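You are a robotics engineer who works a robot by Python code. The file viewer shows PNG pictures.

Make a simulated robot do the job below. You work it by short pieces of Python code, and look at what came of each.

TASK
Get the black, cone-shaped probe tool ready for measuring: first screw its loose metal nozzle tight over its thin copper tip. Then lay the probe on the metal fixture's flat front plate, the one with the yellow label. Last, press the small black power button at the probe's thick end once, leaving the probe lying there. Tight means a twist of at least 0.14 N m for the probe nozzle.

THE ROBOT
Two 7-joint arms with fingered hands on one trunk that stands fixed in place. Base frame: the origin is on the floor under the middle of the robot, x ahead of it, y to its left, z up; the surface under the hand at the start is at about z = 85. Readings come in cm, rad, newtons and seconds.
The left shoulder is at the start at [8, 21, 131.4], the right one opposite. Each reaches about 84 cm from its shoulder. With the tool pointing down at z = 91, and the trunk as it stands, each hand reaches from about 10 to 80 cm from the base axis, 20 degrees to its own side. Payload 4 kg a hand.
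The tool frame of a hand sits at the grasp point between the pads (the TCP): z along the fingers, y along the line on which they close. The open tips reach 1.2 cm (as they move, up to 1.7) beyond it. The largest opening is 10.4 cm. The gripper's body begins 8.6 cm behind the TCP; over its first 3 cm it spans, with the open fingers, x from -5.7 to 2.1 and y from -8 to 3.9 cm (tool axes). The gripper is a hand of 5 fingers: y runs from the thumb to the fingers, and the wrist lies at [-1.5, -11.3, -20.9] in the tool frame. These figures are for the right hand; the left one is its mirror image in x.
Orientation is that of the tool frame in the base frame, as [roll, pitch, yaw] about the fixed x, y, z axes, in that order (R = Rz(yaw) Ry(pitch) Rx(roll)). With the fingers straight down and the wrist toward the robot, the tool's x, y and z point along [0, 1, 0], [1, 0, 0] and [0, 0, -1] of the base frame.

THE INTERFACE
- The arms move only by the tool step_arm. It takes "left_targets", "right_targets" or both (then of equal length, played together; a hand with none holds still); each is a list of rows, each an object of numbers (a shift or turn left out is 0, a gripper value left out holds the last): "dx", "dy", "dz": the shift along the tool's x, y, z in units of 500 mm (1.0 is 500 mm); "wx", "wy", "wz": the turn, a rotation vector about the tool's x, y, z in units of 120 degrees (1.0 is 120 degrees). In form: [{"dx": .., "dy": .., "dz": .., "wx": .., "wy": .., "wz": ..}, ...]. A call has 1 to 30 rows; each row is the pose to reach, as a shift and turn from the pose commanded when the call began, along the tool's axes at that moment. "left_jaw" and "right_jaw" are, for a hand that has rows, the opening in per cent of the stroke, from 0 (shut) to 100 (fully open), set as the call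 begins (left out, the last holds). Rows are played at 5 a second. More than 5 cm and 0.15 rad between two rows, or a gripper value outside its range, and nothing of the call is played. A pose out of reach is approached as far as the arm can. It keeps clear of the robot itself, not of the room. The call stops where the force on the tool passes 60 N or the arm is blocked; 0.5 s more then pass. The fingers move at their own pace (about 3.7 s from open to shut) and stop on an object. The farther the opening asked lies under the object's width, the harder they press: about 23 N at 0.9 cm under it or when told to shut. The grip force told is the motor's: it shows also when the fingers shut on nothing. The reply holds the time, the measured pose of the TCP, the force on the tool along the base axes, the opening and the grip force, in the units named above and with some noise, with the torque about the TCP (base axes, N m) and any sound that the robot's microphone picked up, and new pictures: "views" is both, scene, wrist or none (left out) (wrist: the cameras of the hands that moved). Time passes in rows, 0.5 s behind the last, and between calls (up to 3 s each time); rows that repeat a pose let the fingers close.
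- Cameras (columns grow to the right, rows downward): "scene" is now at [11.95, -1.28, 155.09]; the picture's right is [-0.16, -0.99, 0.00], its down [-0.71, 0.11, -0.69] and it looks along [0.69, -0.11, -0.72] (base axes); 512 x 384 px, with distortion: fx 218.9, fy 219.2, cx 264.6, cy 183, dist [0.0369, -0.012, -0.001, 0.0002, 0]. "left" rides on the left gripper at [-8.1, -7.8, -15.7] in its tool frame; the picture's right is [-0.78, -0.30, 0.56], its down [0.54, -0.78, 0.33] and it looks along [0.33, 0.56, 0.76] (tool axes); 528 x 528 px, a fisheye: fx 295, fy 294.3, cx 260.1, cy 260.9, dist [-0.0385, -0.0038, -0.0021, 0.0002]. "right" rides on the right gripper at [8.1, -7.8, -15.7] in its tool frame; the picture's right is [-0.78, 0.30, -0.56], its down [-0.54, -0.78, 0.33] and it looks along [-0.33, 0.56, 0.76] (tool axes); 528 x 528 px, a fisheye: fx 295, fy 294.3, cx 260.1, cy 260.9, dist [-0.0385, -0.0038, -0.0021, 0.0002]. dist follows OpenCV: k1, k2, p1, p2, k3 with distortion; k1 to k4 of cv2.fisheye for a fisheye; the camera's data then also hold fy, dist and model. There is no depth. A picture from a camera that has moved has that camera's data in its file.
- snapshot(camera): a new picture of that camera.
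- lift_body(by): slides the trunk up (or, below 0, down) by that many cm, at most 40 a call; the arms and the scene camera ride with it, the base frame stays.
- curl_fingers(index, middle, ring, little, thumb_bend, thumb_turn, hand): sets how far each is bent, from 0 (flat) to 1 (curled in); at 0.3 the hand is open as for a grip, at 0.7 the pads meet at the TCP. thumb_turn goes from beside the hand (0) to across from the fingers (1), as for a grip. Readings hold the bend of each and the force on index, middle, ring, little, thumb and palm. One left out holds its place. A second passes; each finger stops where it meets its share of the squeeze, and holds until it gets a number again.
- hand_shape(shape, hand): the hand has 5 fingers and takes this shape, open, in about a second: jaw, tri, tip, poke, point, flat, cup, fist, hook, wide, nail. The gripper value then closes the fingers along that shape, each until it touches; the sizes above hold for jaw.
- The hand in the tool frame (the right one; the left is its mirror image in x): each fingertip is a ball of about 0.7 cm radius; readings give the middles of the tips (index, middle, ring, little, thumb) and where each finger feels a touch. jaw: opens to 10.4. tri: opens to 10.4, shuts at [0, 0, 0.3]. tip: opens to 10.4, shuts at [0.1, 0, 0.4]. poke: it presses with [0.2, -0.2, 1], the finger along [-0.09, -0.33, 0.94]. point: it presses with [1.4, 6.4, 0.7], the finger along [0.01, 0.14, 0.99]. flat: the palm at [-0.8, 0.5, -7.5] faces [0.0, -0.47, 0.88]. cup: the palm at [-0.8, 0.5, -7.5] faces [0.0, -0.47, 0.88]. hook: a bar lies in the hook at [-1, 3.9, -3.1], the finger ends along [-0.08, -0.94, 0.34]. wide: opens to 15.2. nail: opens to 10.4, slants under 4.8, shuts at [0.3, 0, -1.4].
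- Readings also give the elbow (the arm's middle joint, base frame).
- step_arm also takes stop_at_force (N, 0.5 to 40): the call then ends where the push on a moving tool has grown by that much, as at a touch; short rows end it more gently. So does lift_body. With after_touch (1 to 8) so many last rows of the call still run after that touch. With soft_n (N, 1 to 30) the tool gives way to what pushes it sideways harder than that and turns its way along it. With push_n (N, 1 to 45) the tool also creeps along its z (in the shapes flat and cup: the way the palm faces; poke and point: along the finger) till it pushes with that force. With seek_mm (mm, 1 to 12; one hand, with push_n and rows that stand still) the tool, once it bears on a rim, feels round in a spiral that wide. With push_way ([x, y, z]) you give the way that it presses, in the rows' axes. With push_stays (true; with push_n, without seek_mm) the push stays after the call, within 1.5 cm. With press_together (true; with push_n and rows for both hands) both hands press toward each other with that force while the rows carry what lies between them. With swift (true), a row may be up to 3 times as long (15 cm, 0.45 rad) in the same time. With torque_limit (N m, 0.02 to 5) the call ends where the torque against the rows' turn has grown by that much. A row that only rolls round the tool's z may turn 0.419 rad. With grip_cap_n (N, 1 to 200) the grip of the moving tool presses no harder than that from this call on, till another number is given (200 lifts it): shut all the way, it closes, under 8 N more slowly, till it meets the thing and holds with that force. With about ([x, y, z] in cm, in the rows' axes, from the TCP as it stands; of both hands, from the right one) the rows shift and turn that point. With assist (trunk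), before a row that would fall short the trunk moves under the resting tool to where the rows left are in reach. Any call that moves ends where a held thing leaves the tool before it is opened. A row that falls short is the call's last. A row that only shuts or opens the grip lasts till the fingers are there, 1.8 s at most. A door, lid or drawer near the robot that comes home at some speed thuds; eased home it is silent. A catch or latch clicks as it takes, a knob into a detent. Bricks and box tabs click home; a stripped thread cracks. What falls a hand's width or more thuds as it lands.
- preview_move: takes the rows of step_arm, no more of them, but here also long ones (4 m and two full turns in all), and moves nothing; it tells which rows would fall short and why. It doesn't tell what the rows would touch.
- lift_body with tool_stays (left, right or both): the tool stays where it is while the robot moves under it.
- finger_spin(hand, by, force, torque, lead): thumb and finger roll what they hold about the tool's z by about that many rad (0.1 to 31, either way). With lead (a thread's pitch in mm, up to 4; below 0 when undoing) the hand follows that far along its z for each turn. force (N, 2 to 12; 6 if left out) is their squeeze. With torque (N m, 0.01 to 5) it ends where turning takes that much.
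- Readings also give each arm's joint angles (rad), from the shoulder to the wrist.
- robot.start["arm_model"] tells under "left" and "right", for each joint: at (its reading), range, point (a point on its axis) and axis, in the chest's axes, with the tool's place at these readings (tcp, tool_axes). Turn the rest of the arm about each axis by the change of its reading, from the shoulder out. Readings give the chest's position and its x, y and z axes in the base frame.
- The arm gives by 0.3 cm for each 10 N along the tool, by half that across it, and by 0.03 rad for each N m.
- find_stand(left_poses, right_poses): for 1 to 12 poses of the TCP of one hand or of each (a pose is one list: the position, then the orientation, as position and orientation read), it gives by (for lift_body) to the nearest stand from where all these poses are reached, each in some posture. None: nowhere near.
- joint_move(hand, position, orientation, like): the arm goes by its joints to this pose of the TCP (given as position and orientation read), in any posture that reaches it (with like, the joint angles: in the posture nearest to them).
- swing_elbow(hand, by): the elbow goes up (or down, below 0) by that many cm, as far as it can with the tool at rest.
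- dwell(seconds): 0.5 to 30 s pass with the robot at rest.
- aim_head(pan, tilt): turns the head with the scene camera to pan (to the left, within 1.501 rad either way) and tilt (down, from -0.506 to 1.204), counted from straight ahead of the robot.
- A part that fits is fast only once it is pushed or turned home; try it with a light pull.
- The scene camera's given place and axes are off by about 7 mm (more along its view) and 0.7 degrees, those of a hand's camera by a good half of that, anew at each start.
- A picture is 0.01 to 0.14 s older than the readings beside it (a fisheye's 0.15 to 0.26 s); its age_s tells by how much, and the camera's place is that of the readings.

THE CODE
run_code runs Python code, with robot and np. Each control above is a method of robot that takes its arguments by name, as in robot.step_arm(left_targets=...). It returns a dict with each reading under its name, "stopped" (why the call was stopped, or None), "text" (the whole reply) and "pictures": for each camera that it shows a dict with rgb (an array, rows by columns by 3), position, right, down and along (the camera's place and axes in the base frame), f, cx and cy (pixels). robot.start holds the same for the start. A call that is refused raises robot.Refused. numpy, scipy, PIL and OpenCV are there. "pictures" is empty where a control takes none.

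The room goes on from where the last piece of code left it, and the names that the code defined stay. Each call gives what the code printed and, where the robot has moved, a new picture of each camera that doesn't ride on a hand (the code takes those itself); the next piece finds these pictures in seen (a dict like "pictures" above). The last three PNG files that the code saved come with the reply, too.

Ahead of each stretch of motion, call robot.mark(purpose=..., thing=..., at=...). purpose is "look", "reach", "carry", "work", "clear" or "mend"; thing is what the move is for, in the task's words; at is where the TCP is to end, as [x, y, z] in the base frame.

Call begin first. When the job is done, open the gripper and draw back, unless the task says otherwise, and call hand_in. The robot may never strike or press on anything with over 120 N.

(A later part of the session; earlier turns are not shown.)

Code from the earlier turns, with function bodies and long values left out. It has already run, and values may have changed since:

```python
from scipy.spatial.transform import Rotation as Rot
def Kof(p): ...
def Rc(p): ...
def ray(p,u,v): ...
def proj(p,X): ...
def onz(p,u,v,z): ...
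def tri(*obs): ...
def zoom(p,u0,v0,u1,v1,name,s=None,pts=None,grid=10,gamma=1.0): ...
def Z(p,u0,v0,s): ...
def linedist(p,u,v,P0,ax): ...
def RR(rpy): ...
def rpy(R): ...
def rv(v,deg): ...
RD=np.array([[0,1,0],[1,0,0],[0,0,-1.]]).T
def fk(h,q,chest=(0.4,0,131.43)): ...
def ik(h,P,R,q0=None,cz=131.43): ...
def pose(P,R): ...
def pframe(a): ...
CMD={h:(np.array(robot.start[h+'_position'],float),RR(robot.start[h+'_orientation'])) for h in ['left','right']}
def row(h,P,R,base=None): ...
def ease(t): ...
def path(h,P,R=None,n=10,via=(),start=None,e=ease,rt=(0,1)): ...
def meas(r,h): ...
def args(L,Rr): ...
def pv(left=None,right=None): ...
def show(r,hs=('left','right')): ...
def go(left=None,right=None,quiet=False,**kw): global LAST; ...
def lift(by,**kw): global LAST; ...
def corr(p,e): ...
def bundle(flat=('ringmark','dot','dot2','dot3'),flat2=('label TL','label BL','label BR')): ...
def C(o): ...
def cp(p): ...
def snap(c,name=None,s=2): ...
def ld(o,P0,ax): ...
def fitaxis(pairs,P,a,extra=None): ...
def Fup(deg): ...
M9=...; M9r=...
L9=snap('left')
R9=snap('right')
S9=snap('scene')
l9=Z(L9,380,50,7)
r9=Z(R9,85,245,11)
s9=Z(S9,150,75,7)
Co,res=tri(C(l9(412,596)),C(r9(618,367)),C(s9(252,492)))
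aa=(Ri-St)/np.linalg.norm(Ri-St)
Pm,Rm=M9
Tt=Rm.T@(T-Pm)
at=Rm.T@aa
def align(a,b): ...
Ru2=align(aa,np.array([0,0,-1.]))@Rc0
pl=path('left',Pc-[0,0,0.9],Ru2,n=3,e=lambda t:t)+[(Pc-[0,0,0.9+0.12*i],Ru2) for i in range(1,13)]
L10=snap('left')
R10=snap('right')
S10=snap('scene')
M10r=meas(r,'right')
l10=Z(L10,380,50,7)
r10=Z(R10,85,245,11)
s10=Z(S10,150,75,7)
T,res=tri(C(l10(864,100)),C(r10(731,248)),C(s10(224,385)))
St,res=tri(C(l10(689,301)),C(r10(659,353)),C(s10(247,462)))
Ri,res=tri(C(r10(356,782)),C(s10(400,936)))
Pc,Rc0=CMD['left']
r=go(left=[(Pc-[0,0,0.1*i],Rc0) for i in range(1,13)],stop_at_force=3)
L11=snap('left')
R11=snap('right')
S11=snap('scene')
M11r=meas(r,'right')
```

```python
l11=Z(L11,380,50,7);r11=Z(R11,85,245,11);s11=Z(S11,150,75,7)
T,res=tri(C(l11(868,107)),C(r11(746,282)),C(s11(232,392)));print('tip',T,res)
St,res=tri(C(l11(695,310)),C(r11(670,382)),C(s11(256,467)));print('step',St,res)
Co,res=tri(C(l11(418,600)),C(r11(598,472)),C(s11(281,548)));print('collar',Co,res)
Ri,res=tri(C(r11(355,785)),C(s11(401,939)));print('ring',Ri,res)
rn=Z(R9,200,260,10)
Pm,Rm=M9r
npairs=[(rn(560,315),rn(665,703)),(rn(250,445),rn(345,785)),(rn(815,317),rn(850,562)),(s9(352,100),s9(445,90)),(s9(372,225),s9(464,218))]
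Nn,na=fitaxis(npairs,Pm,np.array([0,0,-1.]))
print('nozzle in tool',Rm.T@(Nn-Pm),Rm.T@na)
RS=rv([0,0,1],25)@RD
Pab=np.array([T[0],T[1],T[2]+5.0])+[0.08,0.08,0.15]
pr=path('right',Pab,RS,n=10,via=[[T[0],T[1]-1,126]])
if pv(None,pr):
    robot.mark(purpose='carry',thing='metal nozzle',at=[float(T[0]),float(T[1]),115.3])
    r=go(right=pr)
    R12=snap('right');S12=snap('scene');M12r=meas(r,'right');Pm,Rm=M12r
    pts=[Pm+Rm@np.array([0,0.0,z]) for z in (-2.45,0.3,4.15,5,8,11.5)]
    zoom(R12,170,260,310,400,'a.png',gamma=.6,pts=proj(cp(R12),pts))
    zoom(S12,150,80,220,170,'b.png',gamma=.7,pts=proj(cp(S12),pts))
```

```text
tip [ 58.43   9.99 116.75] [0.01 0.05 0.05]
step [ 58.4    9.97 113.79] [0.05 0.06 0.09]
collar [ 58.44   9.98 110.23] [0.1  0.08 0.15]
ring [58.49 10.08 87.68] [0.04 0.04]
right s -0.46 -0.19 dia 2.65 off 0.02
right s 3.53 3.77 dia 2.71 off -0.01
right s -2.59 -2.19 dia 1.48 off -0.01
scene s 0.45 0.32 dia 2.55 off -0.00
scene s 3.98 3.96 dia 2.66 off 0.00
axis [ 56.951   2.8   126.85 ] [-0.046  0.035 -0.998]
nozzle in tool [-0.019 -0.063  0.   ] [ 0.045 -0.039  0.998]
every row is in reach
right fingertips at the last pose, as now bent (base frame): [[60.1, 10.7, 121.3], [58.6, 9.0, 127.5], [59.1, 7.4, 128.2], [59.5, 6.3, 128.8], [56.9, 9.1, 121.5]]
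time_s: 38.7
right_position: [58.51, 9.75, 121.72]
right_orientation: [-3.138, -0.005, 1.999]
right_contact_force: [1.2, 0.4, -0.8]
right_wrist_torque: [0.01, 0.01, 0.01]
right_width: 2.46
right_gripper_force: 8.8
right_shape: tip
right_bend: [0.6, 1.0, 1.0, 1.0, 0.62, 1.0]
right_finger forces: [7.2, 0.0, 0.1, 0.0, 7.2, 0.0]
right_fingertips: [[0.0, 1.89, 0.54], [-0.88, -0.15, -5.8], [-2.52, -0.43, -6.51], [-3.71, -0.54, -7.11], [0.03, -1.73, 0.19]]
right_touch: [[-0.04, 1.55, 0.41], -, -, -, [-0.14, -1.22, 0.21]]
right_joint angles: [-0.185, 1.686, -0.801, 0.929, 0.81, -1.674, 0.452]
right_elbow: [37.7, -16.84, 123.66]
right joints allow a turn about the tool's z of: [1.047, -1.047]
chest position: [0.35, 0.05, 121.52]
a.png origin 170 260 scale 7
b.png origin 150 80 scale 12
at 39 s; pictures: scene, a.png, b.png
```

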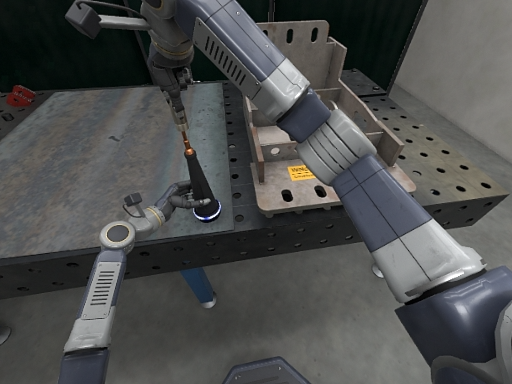

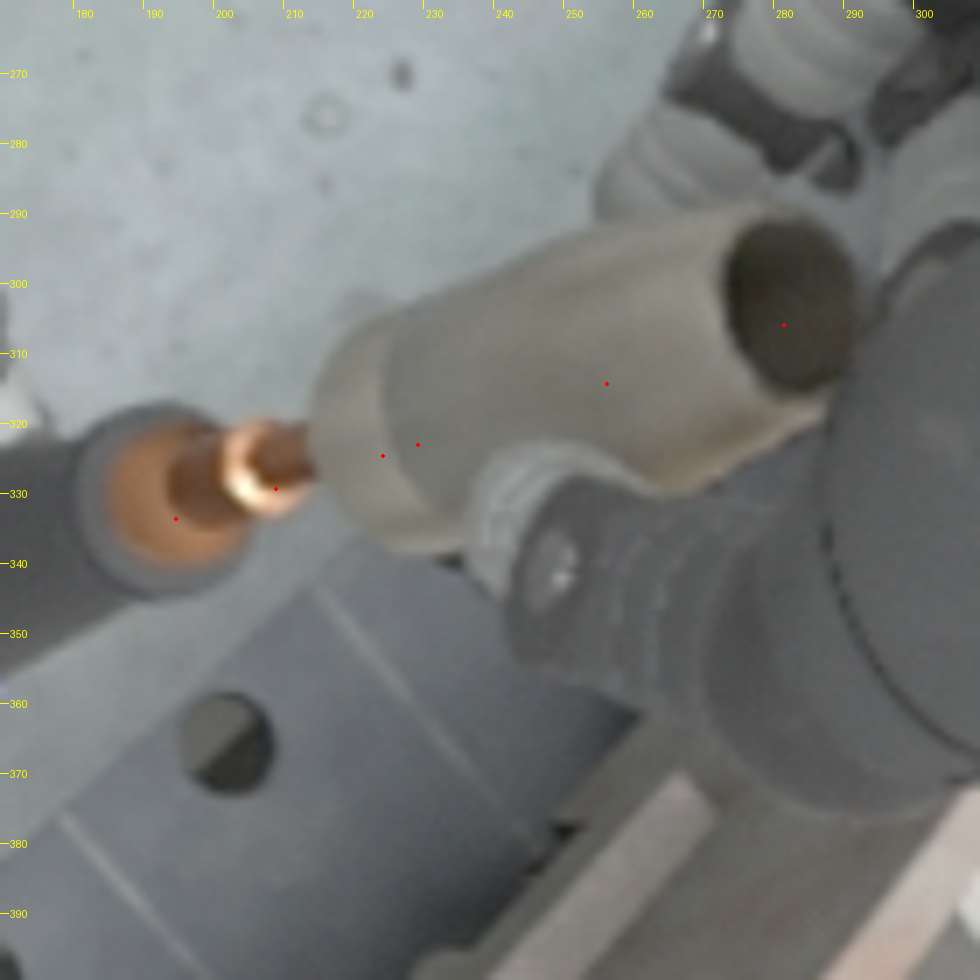

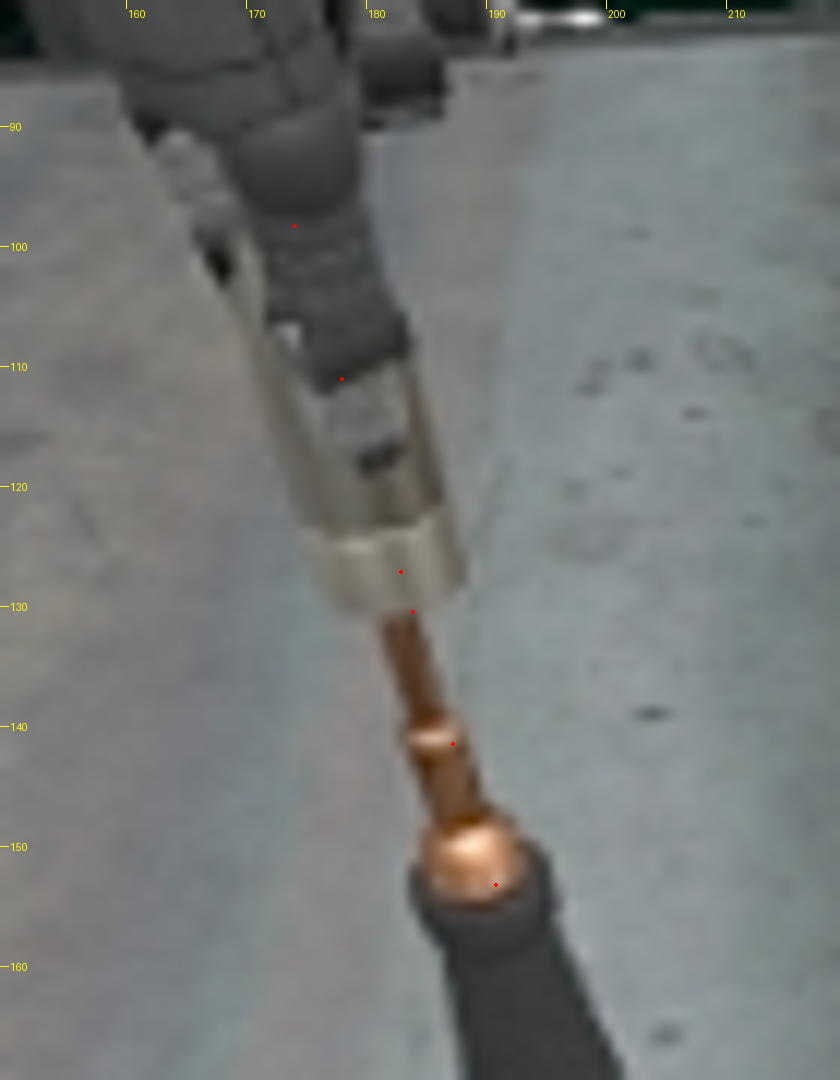

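```python
def tcp_from_cam(p,Rm):
    off=np.array([8.1 if p['cam']=='right' else -8.1,-7.8,-15.7]);return p['position']-Rm@off
for p_,M_ in [(R9,M9r),(R10,M10r),(R11,M11r),(R12,M12r)]: print(tcp_from_cam(p_,M_[1]),M_[0])
print('cmd',CMD['right'][0])
r12=Z(R12,170,260,7);s12=Z(S12,150,80,12)
npairs=[(r12(600,228),r12(675,492)),(r12(395,313),r12(460,550)),(r12(775,221),r12(808,393)),(s12(263,400),s12(415,365)),(s12(320,585),s12(465,560))]
Nn,na=fitaxis(npairs,M12r[0],np.array([0,0,-1.]))
print('nozzle bottom',Nn+na*4.15)
print('step',tri(C(r12(265,467)),C(s12(432,733))),'collar',tri(C(r12(165,500)),C(s12(482,878))))
print('bottom ctr',tri(C(r12(420,432)),C(s12(392,570))))
# zoom for the pinch line
print(proj(cp(R12),[St,Co,T]),r12(265,467)[1:],r12(165,500)[1:])
```

```text
[ 56.865   2.702 126.81 ] [ 57.01   2.83 126.85]
[ 56.859   2.723 126.803] [ 57.     2.83 126.85]
[ 56.828   2.728 126.768] [ 57.     2.84 126.84]
[ 58.525   9.758 121.672] [ 58.51   9.75 121.72]
cmd [ 58.51  10.07 121.9 ]
right s -0.46 -0.21 dia 2.59 off 0.00
right s 3.34 3.67 dia 2.69 off -0.00
right s -2.62 -2.29 dia 1.50 off -0.00
scene s 0.51 0.29 dia 2.64 off -0.00
scene s 4.11 4.11 dia 2.62 off 0.00
axis [ 58.633   9.824 121.72 ] [-0.046  0.016 -0.999]
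nozzle bottom [ 58.443   9.889 117.575]
step (array([ 58.41,  10.11, 114.04]), array([0.02, 0.02])) collar (array([ 58.46,  10.07, 110.39]), array([0.06, 0.06]))
bottom ctr (array([ 58.57,   9.89, 117.6 ]), array([0.04, 0.04]))
[[207.4   328.005]
 [193.423 332.188]
 [222.254 322.808]] (207.35714285714286, 326.2142857142857) (193.07142857142858, 330.92857142857144)
at 39 s; pictures: none, as the robot has not moved
```

```python
Pc,Rc0=CMD['right']
Pe=Pc+[-0.13,0.24,-5.0]
r=go(right=path('right',Pe,Rc0,n=10,via=[Pc+[-0.13,0.24,-0.3],Pc+[-0.13,0.24,-2]]),stop_at_force=3.5)
def look(tag=''):
    global Rv,Sv,Lv
    Rv=snap('right');Sv=snap('scene');Lv=snap('left')
    zoom(Rv,170,250,320,400,'a.png',gamma=.6)
    zoom(Sv,150,100,220,190,'b.png',gamma=.7,s=10)
    zoom(Lv,380,50,528,198,'c.png',gamma=.7)
look()
```

```text
time_s: 41.7
right_position: [58.28, 10.09, 116.83]
right_orientation: [-3.138, -0.004, 1.996]
right_contact_force: [-0.8, -0.3, -0.1]
right_wrist_torque: [0.03, -0.03, -0.03]
right_width: 2.35
right_gripper_force: 9.0
right_shape: tip
right_bend: [0.61, 1.0, 1.0, 1.0, 0.62, 1.0]
right_finger forces: [6.6, 0.1, 0.1, 0.0, 6.6, 0.0]
right_fingertips: [[0.0, 1.89, 0.54], [-0.94, -0.17, -5.89], [-2.52, -0.43, -6.51], [-3.71, -0.54, -7.11], [0.04, -1.84, 0.37]]
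right_touch: [[0.04, 1.44, 0.38], -, -, -, [-0.03, -1.22, 0.23]]
right_joint angles: [-0.145, 1.573, -0.852, 1.044, 0.796, -1.625, 0.511]
right_elbow: [37.99, -18.02, 120.23]
right joints allow a turn about the tool's z of: [1.222, -1.222]
chest position: [0.42, 0.04, 121.25]
a.png origin 170 250 scale 7
b.png origin 150 100 scale 10
c.png origin 380 50 scale 7
at 42 s; pictures: scene, a.png, b.png, c.png
```

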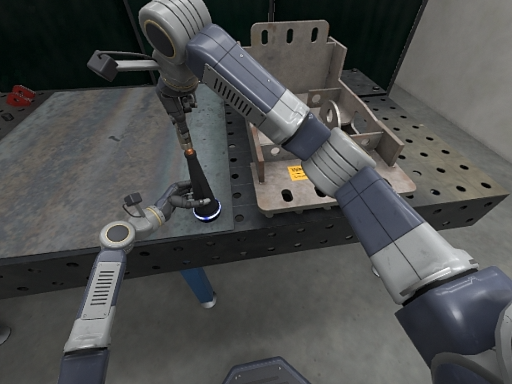

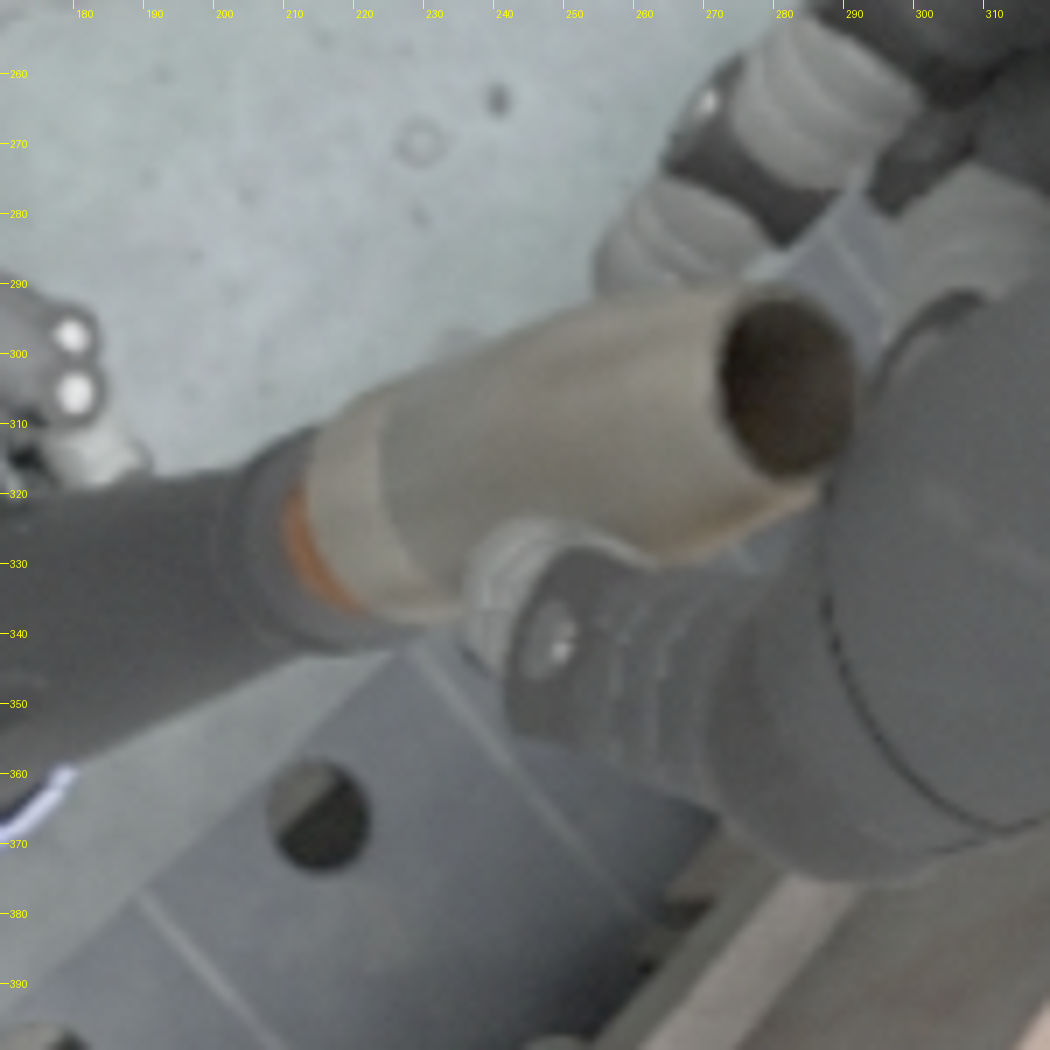

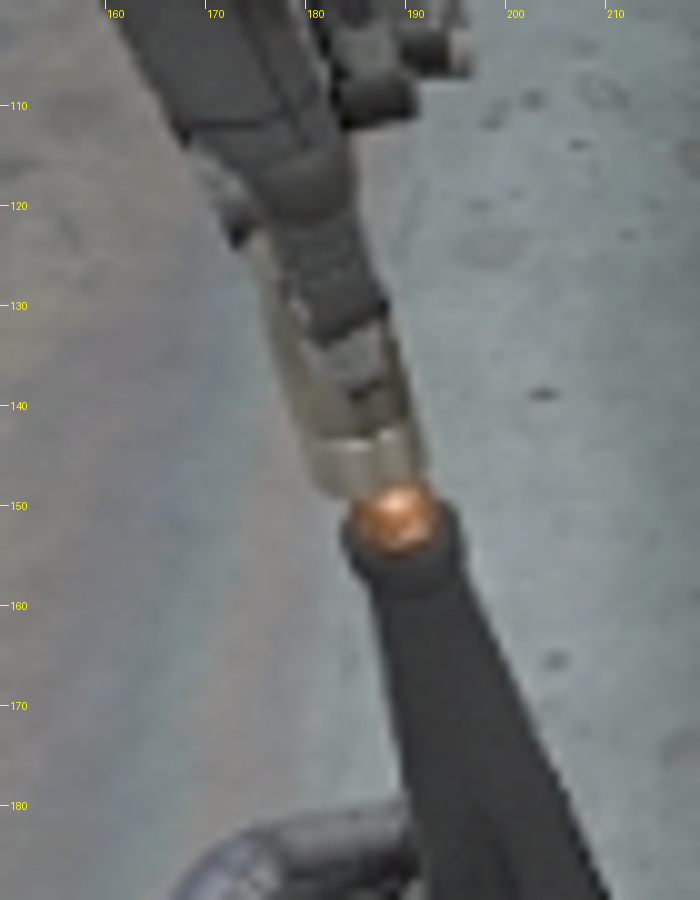

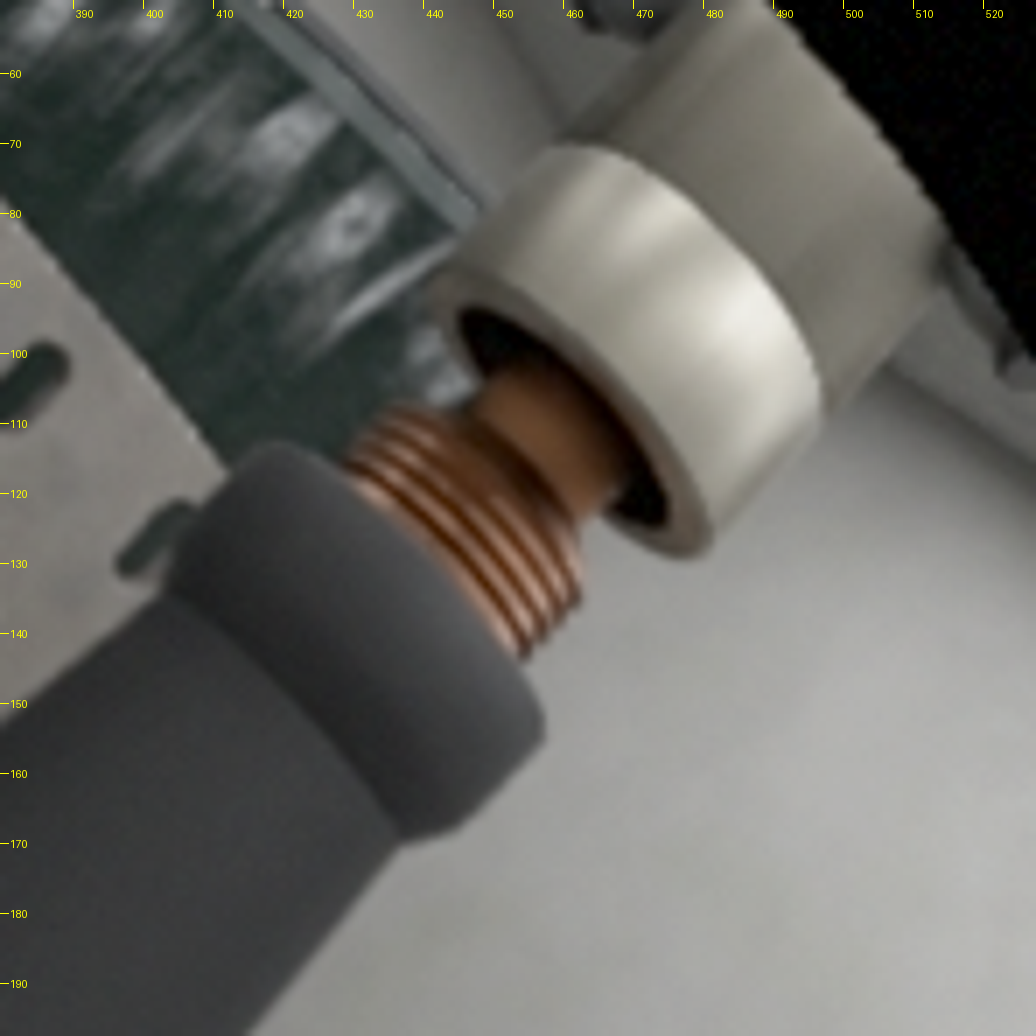

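```python
Pc,Rc0=CMD['right']
pr=[(Pc+[0.0,-0.06,-0.3],Rc0),(Pc+[0.0,-0.12,-0.6],Rc0)]+[(Pc+[0,-0.12,-0.6-0.12*i],Rc0) for i in range(1,17)]
r=go(right=pr,stop_at_force=2.5,quiet=True);show(r)
look()
```

```text
time_s: 44.8
left_position: [58.45, 9.03, 94.93]
left_orientation: [3.083, 1.301, 1.686]
left_contact_force: [-0.6, 0.5, -4.4]
left_wrist_torque: [0.01, -0.1, 0.02]
left_width: 4.11
left_gripper_force: 23.0
left_shape: jaw
left_bend: [0.54, 0.51, 0.5, 0.54, 0.55, 1.0]
left_finger forces: [10.0, 6.4, 2.5, 2.3, 20.3, 0.0]
left_fingertips: [[-0.6, 2.82, 0.41], [1.07, 3.14, 0.38], [2.75, 3.41, -0.04], [4.26, 2.99, -1.36], [-0.01, -3.06, 0.35]]
left_touch: [[-0.51, 2.41, 0.28], [1.22, 2.72, 0.34], [2.76, 2.99, 0.17], [4.33, 2.6, -1.01], [0.11, -2.69, 0.07]]
left_joint angles: [0.763, 0.374, -0.789, 1.447, 1.386, -0.778, 0.246]
left_elbow: [13.83, 28.82, 93.0]
right_position: [58.25, 9.9, 115.2]
right_orientation: [-3.138, -0.004, 1.996]
right_contact_force: [0.1, 0.3, 0.9]
right_wrist_torque: [-0.03, 0.01, 0.0]
right_width: 2.34
right_gripper_force: 9.0
right_shape: tip
right_bend: [0.61, 1.0, 1.0, 1.0, 0.62, 1.0]
right_finger forces: [7.0, 0.0, 0.0, 0.1, 6.6, 0.0]
right_fingertips: [[0.0, 1.89, 0.54], [-0.94, -0.17, -5.89], [-2.52, -0.43, -6.51], [-3.71, -0.54, -7.11], [0.04, -1.84, 0.37]]
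right_touch: [[0.02, 1.36, 0.44], -, -, -, [-0.11, -1.26, 0.27]]
right_joint angles: [-0.133, 1.532, -0.859, 1.073, 0.78, -1.611, 0.518]
right_elbow: [37.75, -18.43, 118.77]
right joints allow a turn about the tool's z of: [1.396, -1.396]
chest position: [0.39, 0.04, 121.25]
stopped in row 13 (right hand): the force on the tool changed by as much as was asked; the commanded pose now lies on the row's line, as far along as the tool got
a.png origin 170 250 scale 7
b.png origin 150 100 scale 10
c.png origin 380 50 scale 7
at 45 s; pictures: scene, a.png, b.png, c.png
```

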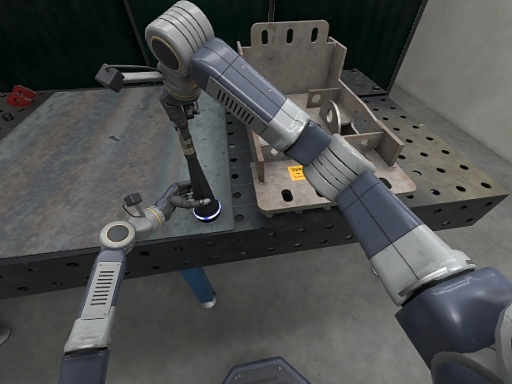

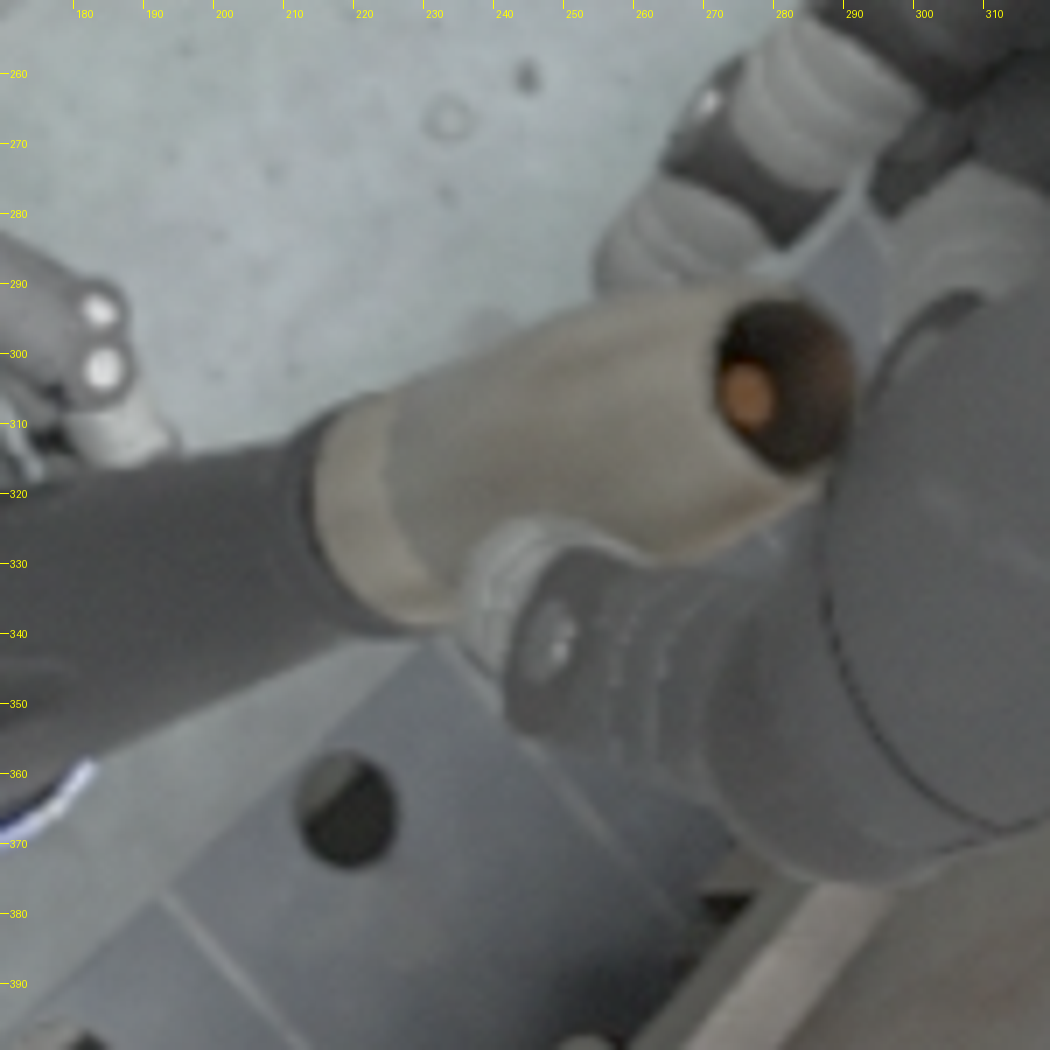

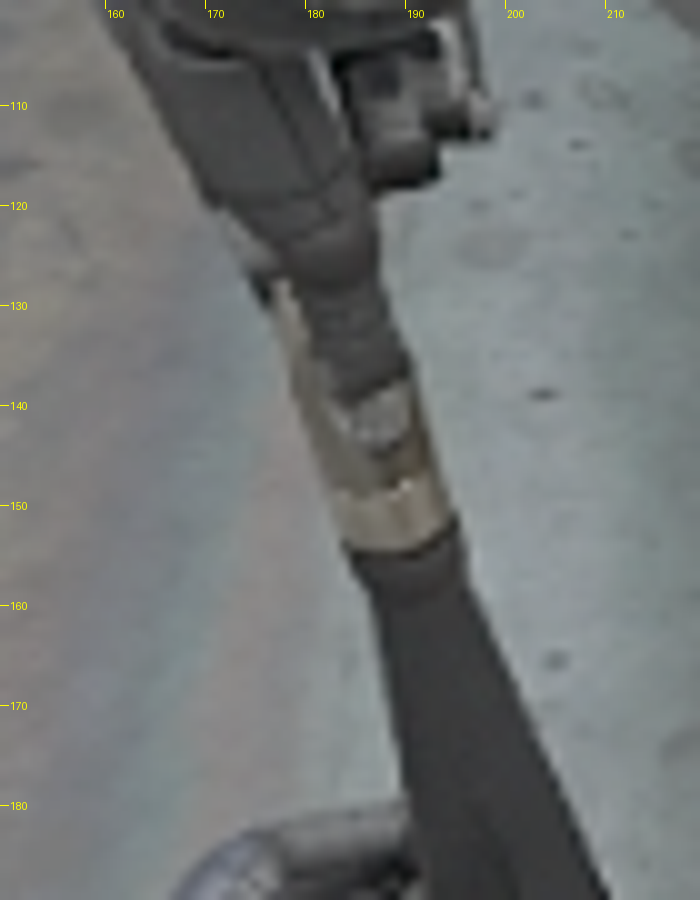

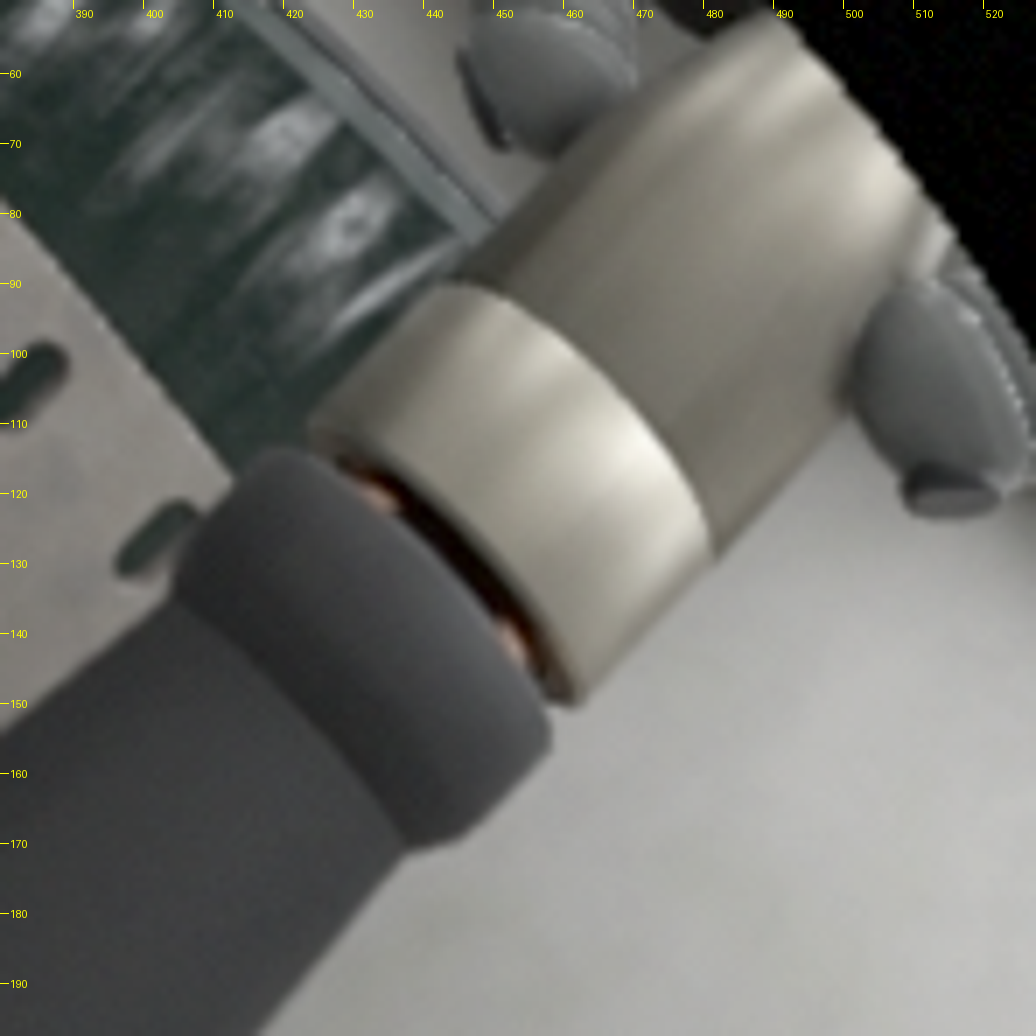

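```python
Lseat=Lv
robot.mark(purpose='work',thing='metal nozzle',at=[58.3,9.9,114.8])
r=robot.finger_spin(hand='right',by=6.3,force=6,torque=0.1,lead=2.0);LAST=r
show(r);look()
```

```text
time_s: 63.3
left_position: [58.45, 9.01, 94.96]
left_orientation: [3.083, 1.301, 1.686]
left_contact_force: [0.3, 0.0, -2.3]
left_wrist_torque: [-0.01, -0.09, 0.01]
left_width: 4.17
left_gripper_force: 22.6
left_shape: jaw
left_bend: [0.54, 0.52, 0.5, 0.54, 0.55, 1.0]
left_finger forces: [11.3, 5.6, 2.6, 2.5, 20.5, 0.0]
left_fingertips: [[-0.47, 2.77, 0.47], [1.07, 3.14, 0.38], [2.75, 3.41, -0.04], [4.26, 2.99, -1.36], [-0.01, -3.06, 0.35]]
left_touch: [[-0.51, 2.38, 0.26], [1.17, 2.66, 0.23], [2.79, 2.93, -0.03], [4.12, 2.63, -1.1], [0.05, -2.67, -0.03]]
left_joint angles: [0.763, 0.375, -0.789, 1.447, 1.386, -0.778, 0.246]
left_elbow: [13.83, 28.82, 93.0]
right_position: [58.29, 9.86, 114.99]
right_orientation: [-3.138, -0.004, 1.996]
right_contact_force: [0.3, -0.5, 0.0]
right_wrist_torque: [0.0, 0.02, 0.01]
right_width: 2.88
right_gripper_force: 0.0
right_shape: tip
right_bend: [0.58, 0.96, 0.97, 0.99, 0.63, 1.0]
right_finger forces: [0.0, 0.0, 0.0, 0.0, 0.1, 0.0]
right_fingertips: [[0.73, 2.2, 0.44], [-0.9, -0.27, -5.08], [-2.52, -0.49, -5.8], [-3.55, -0.79, -6.53], [-0.75, -2.14, 0.28]]
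right_joint angles: [-0.131, 1.529, -0.86, 1.077, 0.78, -1.607, 0.518]
right_elbow: [37.99, -18.91, 118.84]
chest position: [0.39, 0.03, 121.25]
fingers rolled: 6.266
strokes: 9
a.png origin 170 250 scale 7
b.png origin 150 100 scale 10
c.png origin 380 50 scale 7
at 63 s; pictures: scene, a.png, b.png, c.png
```

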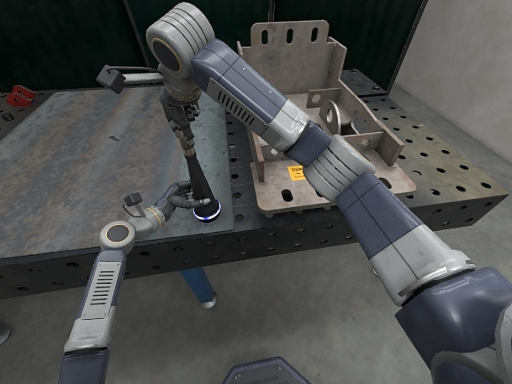

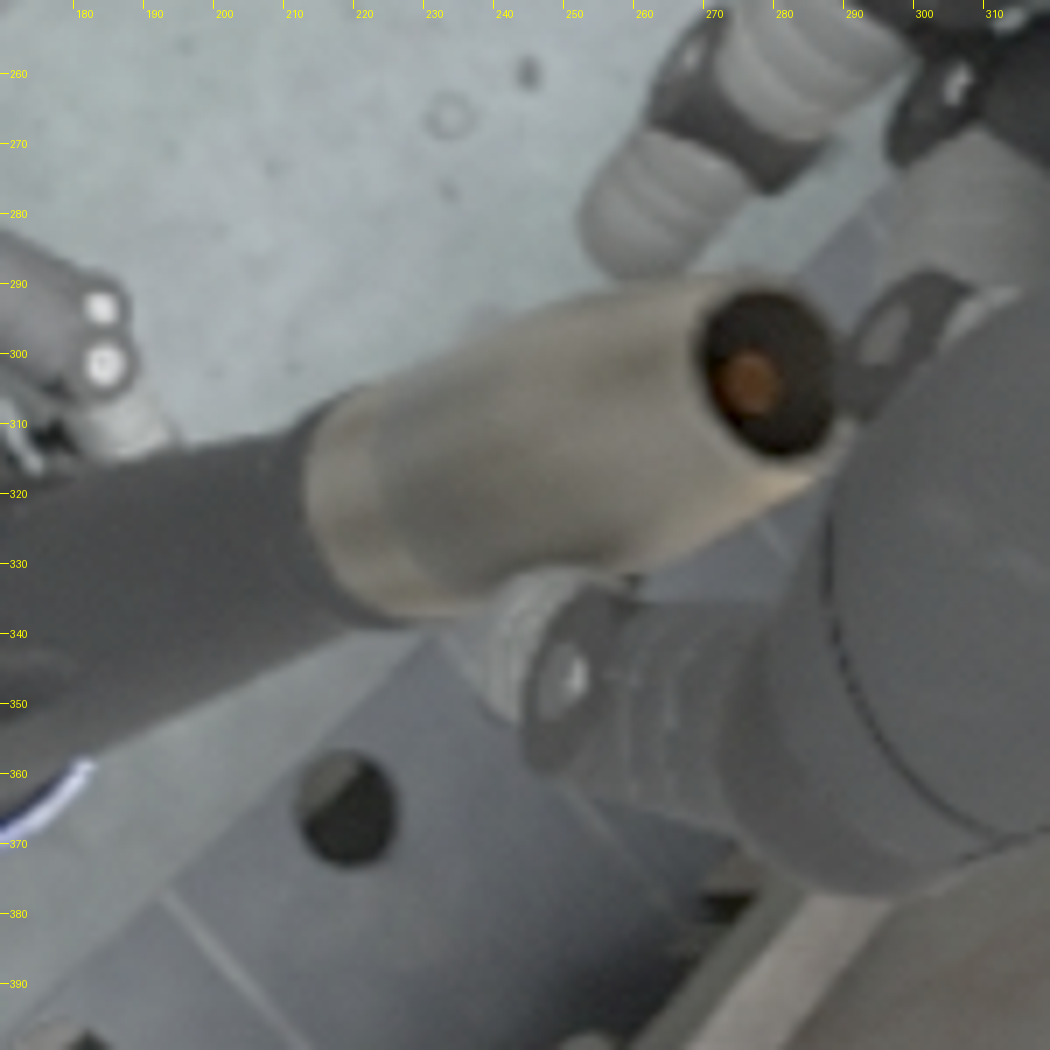

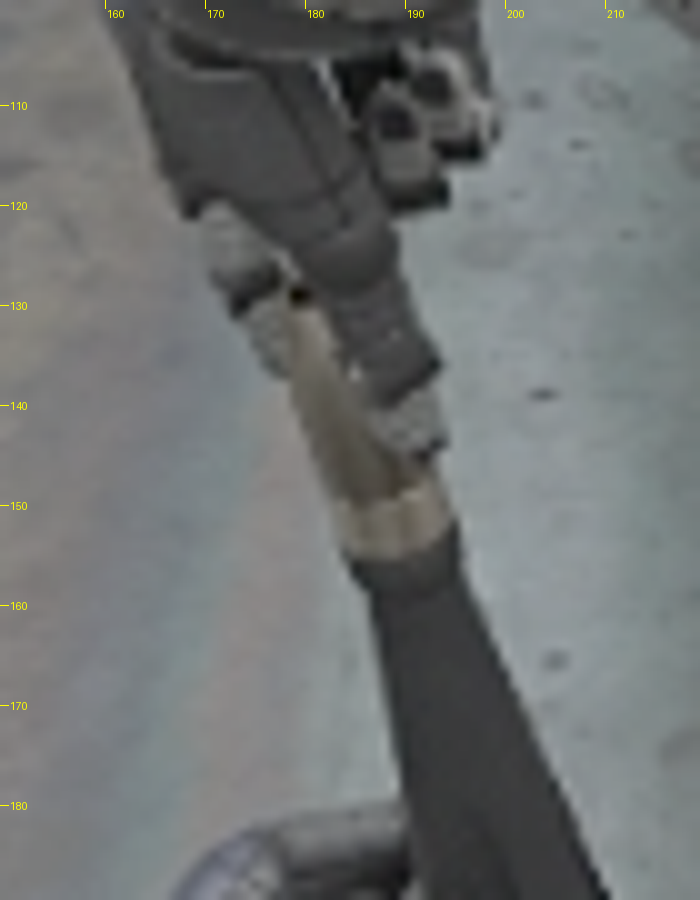

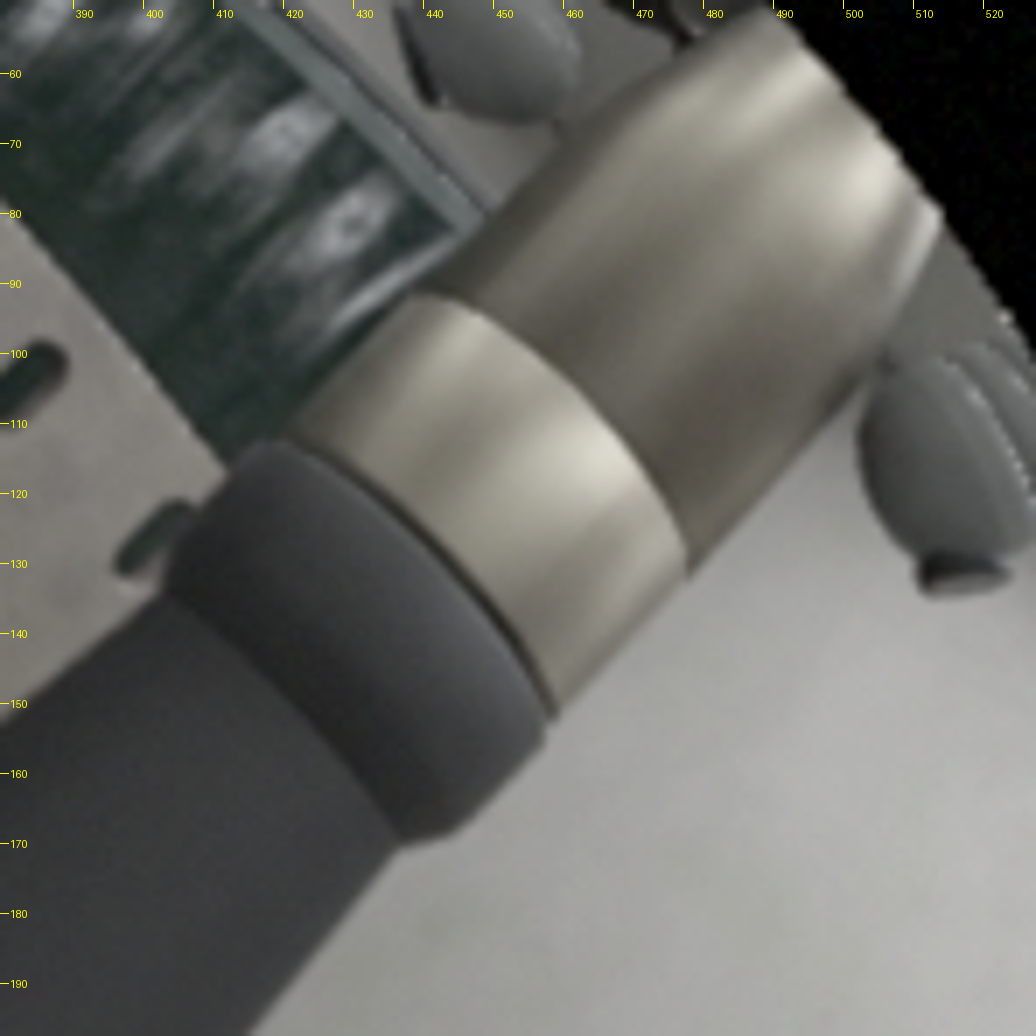

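```python
r=robot.finger_spin(hand='right',by=12.6,force=7,torque=0.08,lead=2.0);LAST=r
show(r);look()
```

```text
time_s: 72.5
left_position: [58.47, 8.98, 94.95]
left_orientation: [3.083, 1.299, 1.687]
left_contact_force: [0.0, -0.5, -2.2]
left_mean force: [0.64, -0.14, -2.53]
left_wrist_torque: [0.07, -0.08, -0.04]
left_width: 4.14
left_gripper_force: 22.6
left_shape: jaw
left_bend: [0.55, 0.52, 0.5, 0.53, 0.55, 1.0]
left_finger forces: [10.6, 5.5, 2.8, 2.7, 19.7, 0.0]
left_fingertips: [[-0.59, 2.68, 0.43], [1.07, 3.14, 0.38], [2.68, 3.39, -0.03], [4.2, 3.19, -1.21], [0.05, -3.01, 0.29]]
left_touch: [[-0.5, 2.37, 0.23], [1.18, 2.58, 0.2], [2.83, 2.97, 0.04], [4.17, 2.71, -1.09], [0.08, -2.57, -0.18]]
left_joint angles: [0.761, 0.377, -0.791, 1.447, 1.384, -0.778, 0.248]
left_elbow: [14.05, 28.58, 93.04]
right_position: [58.25, 9.83, 114.83]
right_orientation: [-3.138, -0.004, 1.996]
right_contact_force: [0.2, -1.1, 0.7]
right_mean force: [-0.29, 0.27, 0.03]
right_wrist_torque: [-0.03, 0.0, -0.01]
right_width: 3.39
right_gripper_force: 0.0
right_shape: tip
right_bend: [0.56, 0.95, 0.97, 0.99, 0.58, 1.0]
right_finger forces: [0.1, 0.0, 0.0, 0.0, 0.0, 0.0]
right_fingertips: [[0.04, 2.56, 0.35], [-0.77, -0.29, -5.06], [-2.47, -0.59, -5.96], [-3.55, -0.79, -6.53], [0.03, -2.22, 0.31]]
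right_joint angles: [-0.131, 1.525, -0.86, 1.079, 0.778, -1.607, 0.52]
right_elbow: [37.75, -18.59, 118.69]
chest position: [0.39, 0.02, 121.25]
fingers rolled: 1.92
strokes: 3
stopped: the twist at the wrist rose to the torque asked for
a.png origin 170 250 scale 7
b.png origin 150 100 scale 10
c.png origin 380 50 scale 7
at 73 s; pictures: scene, a.png, b.png, c.png
```

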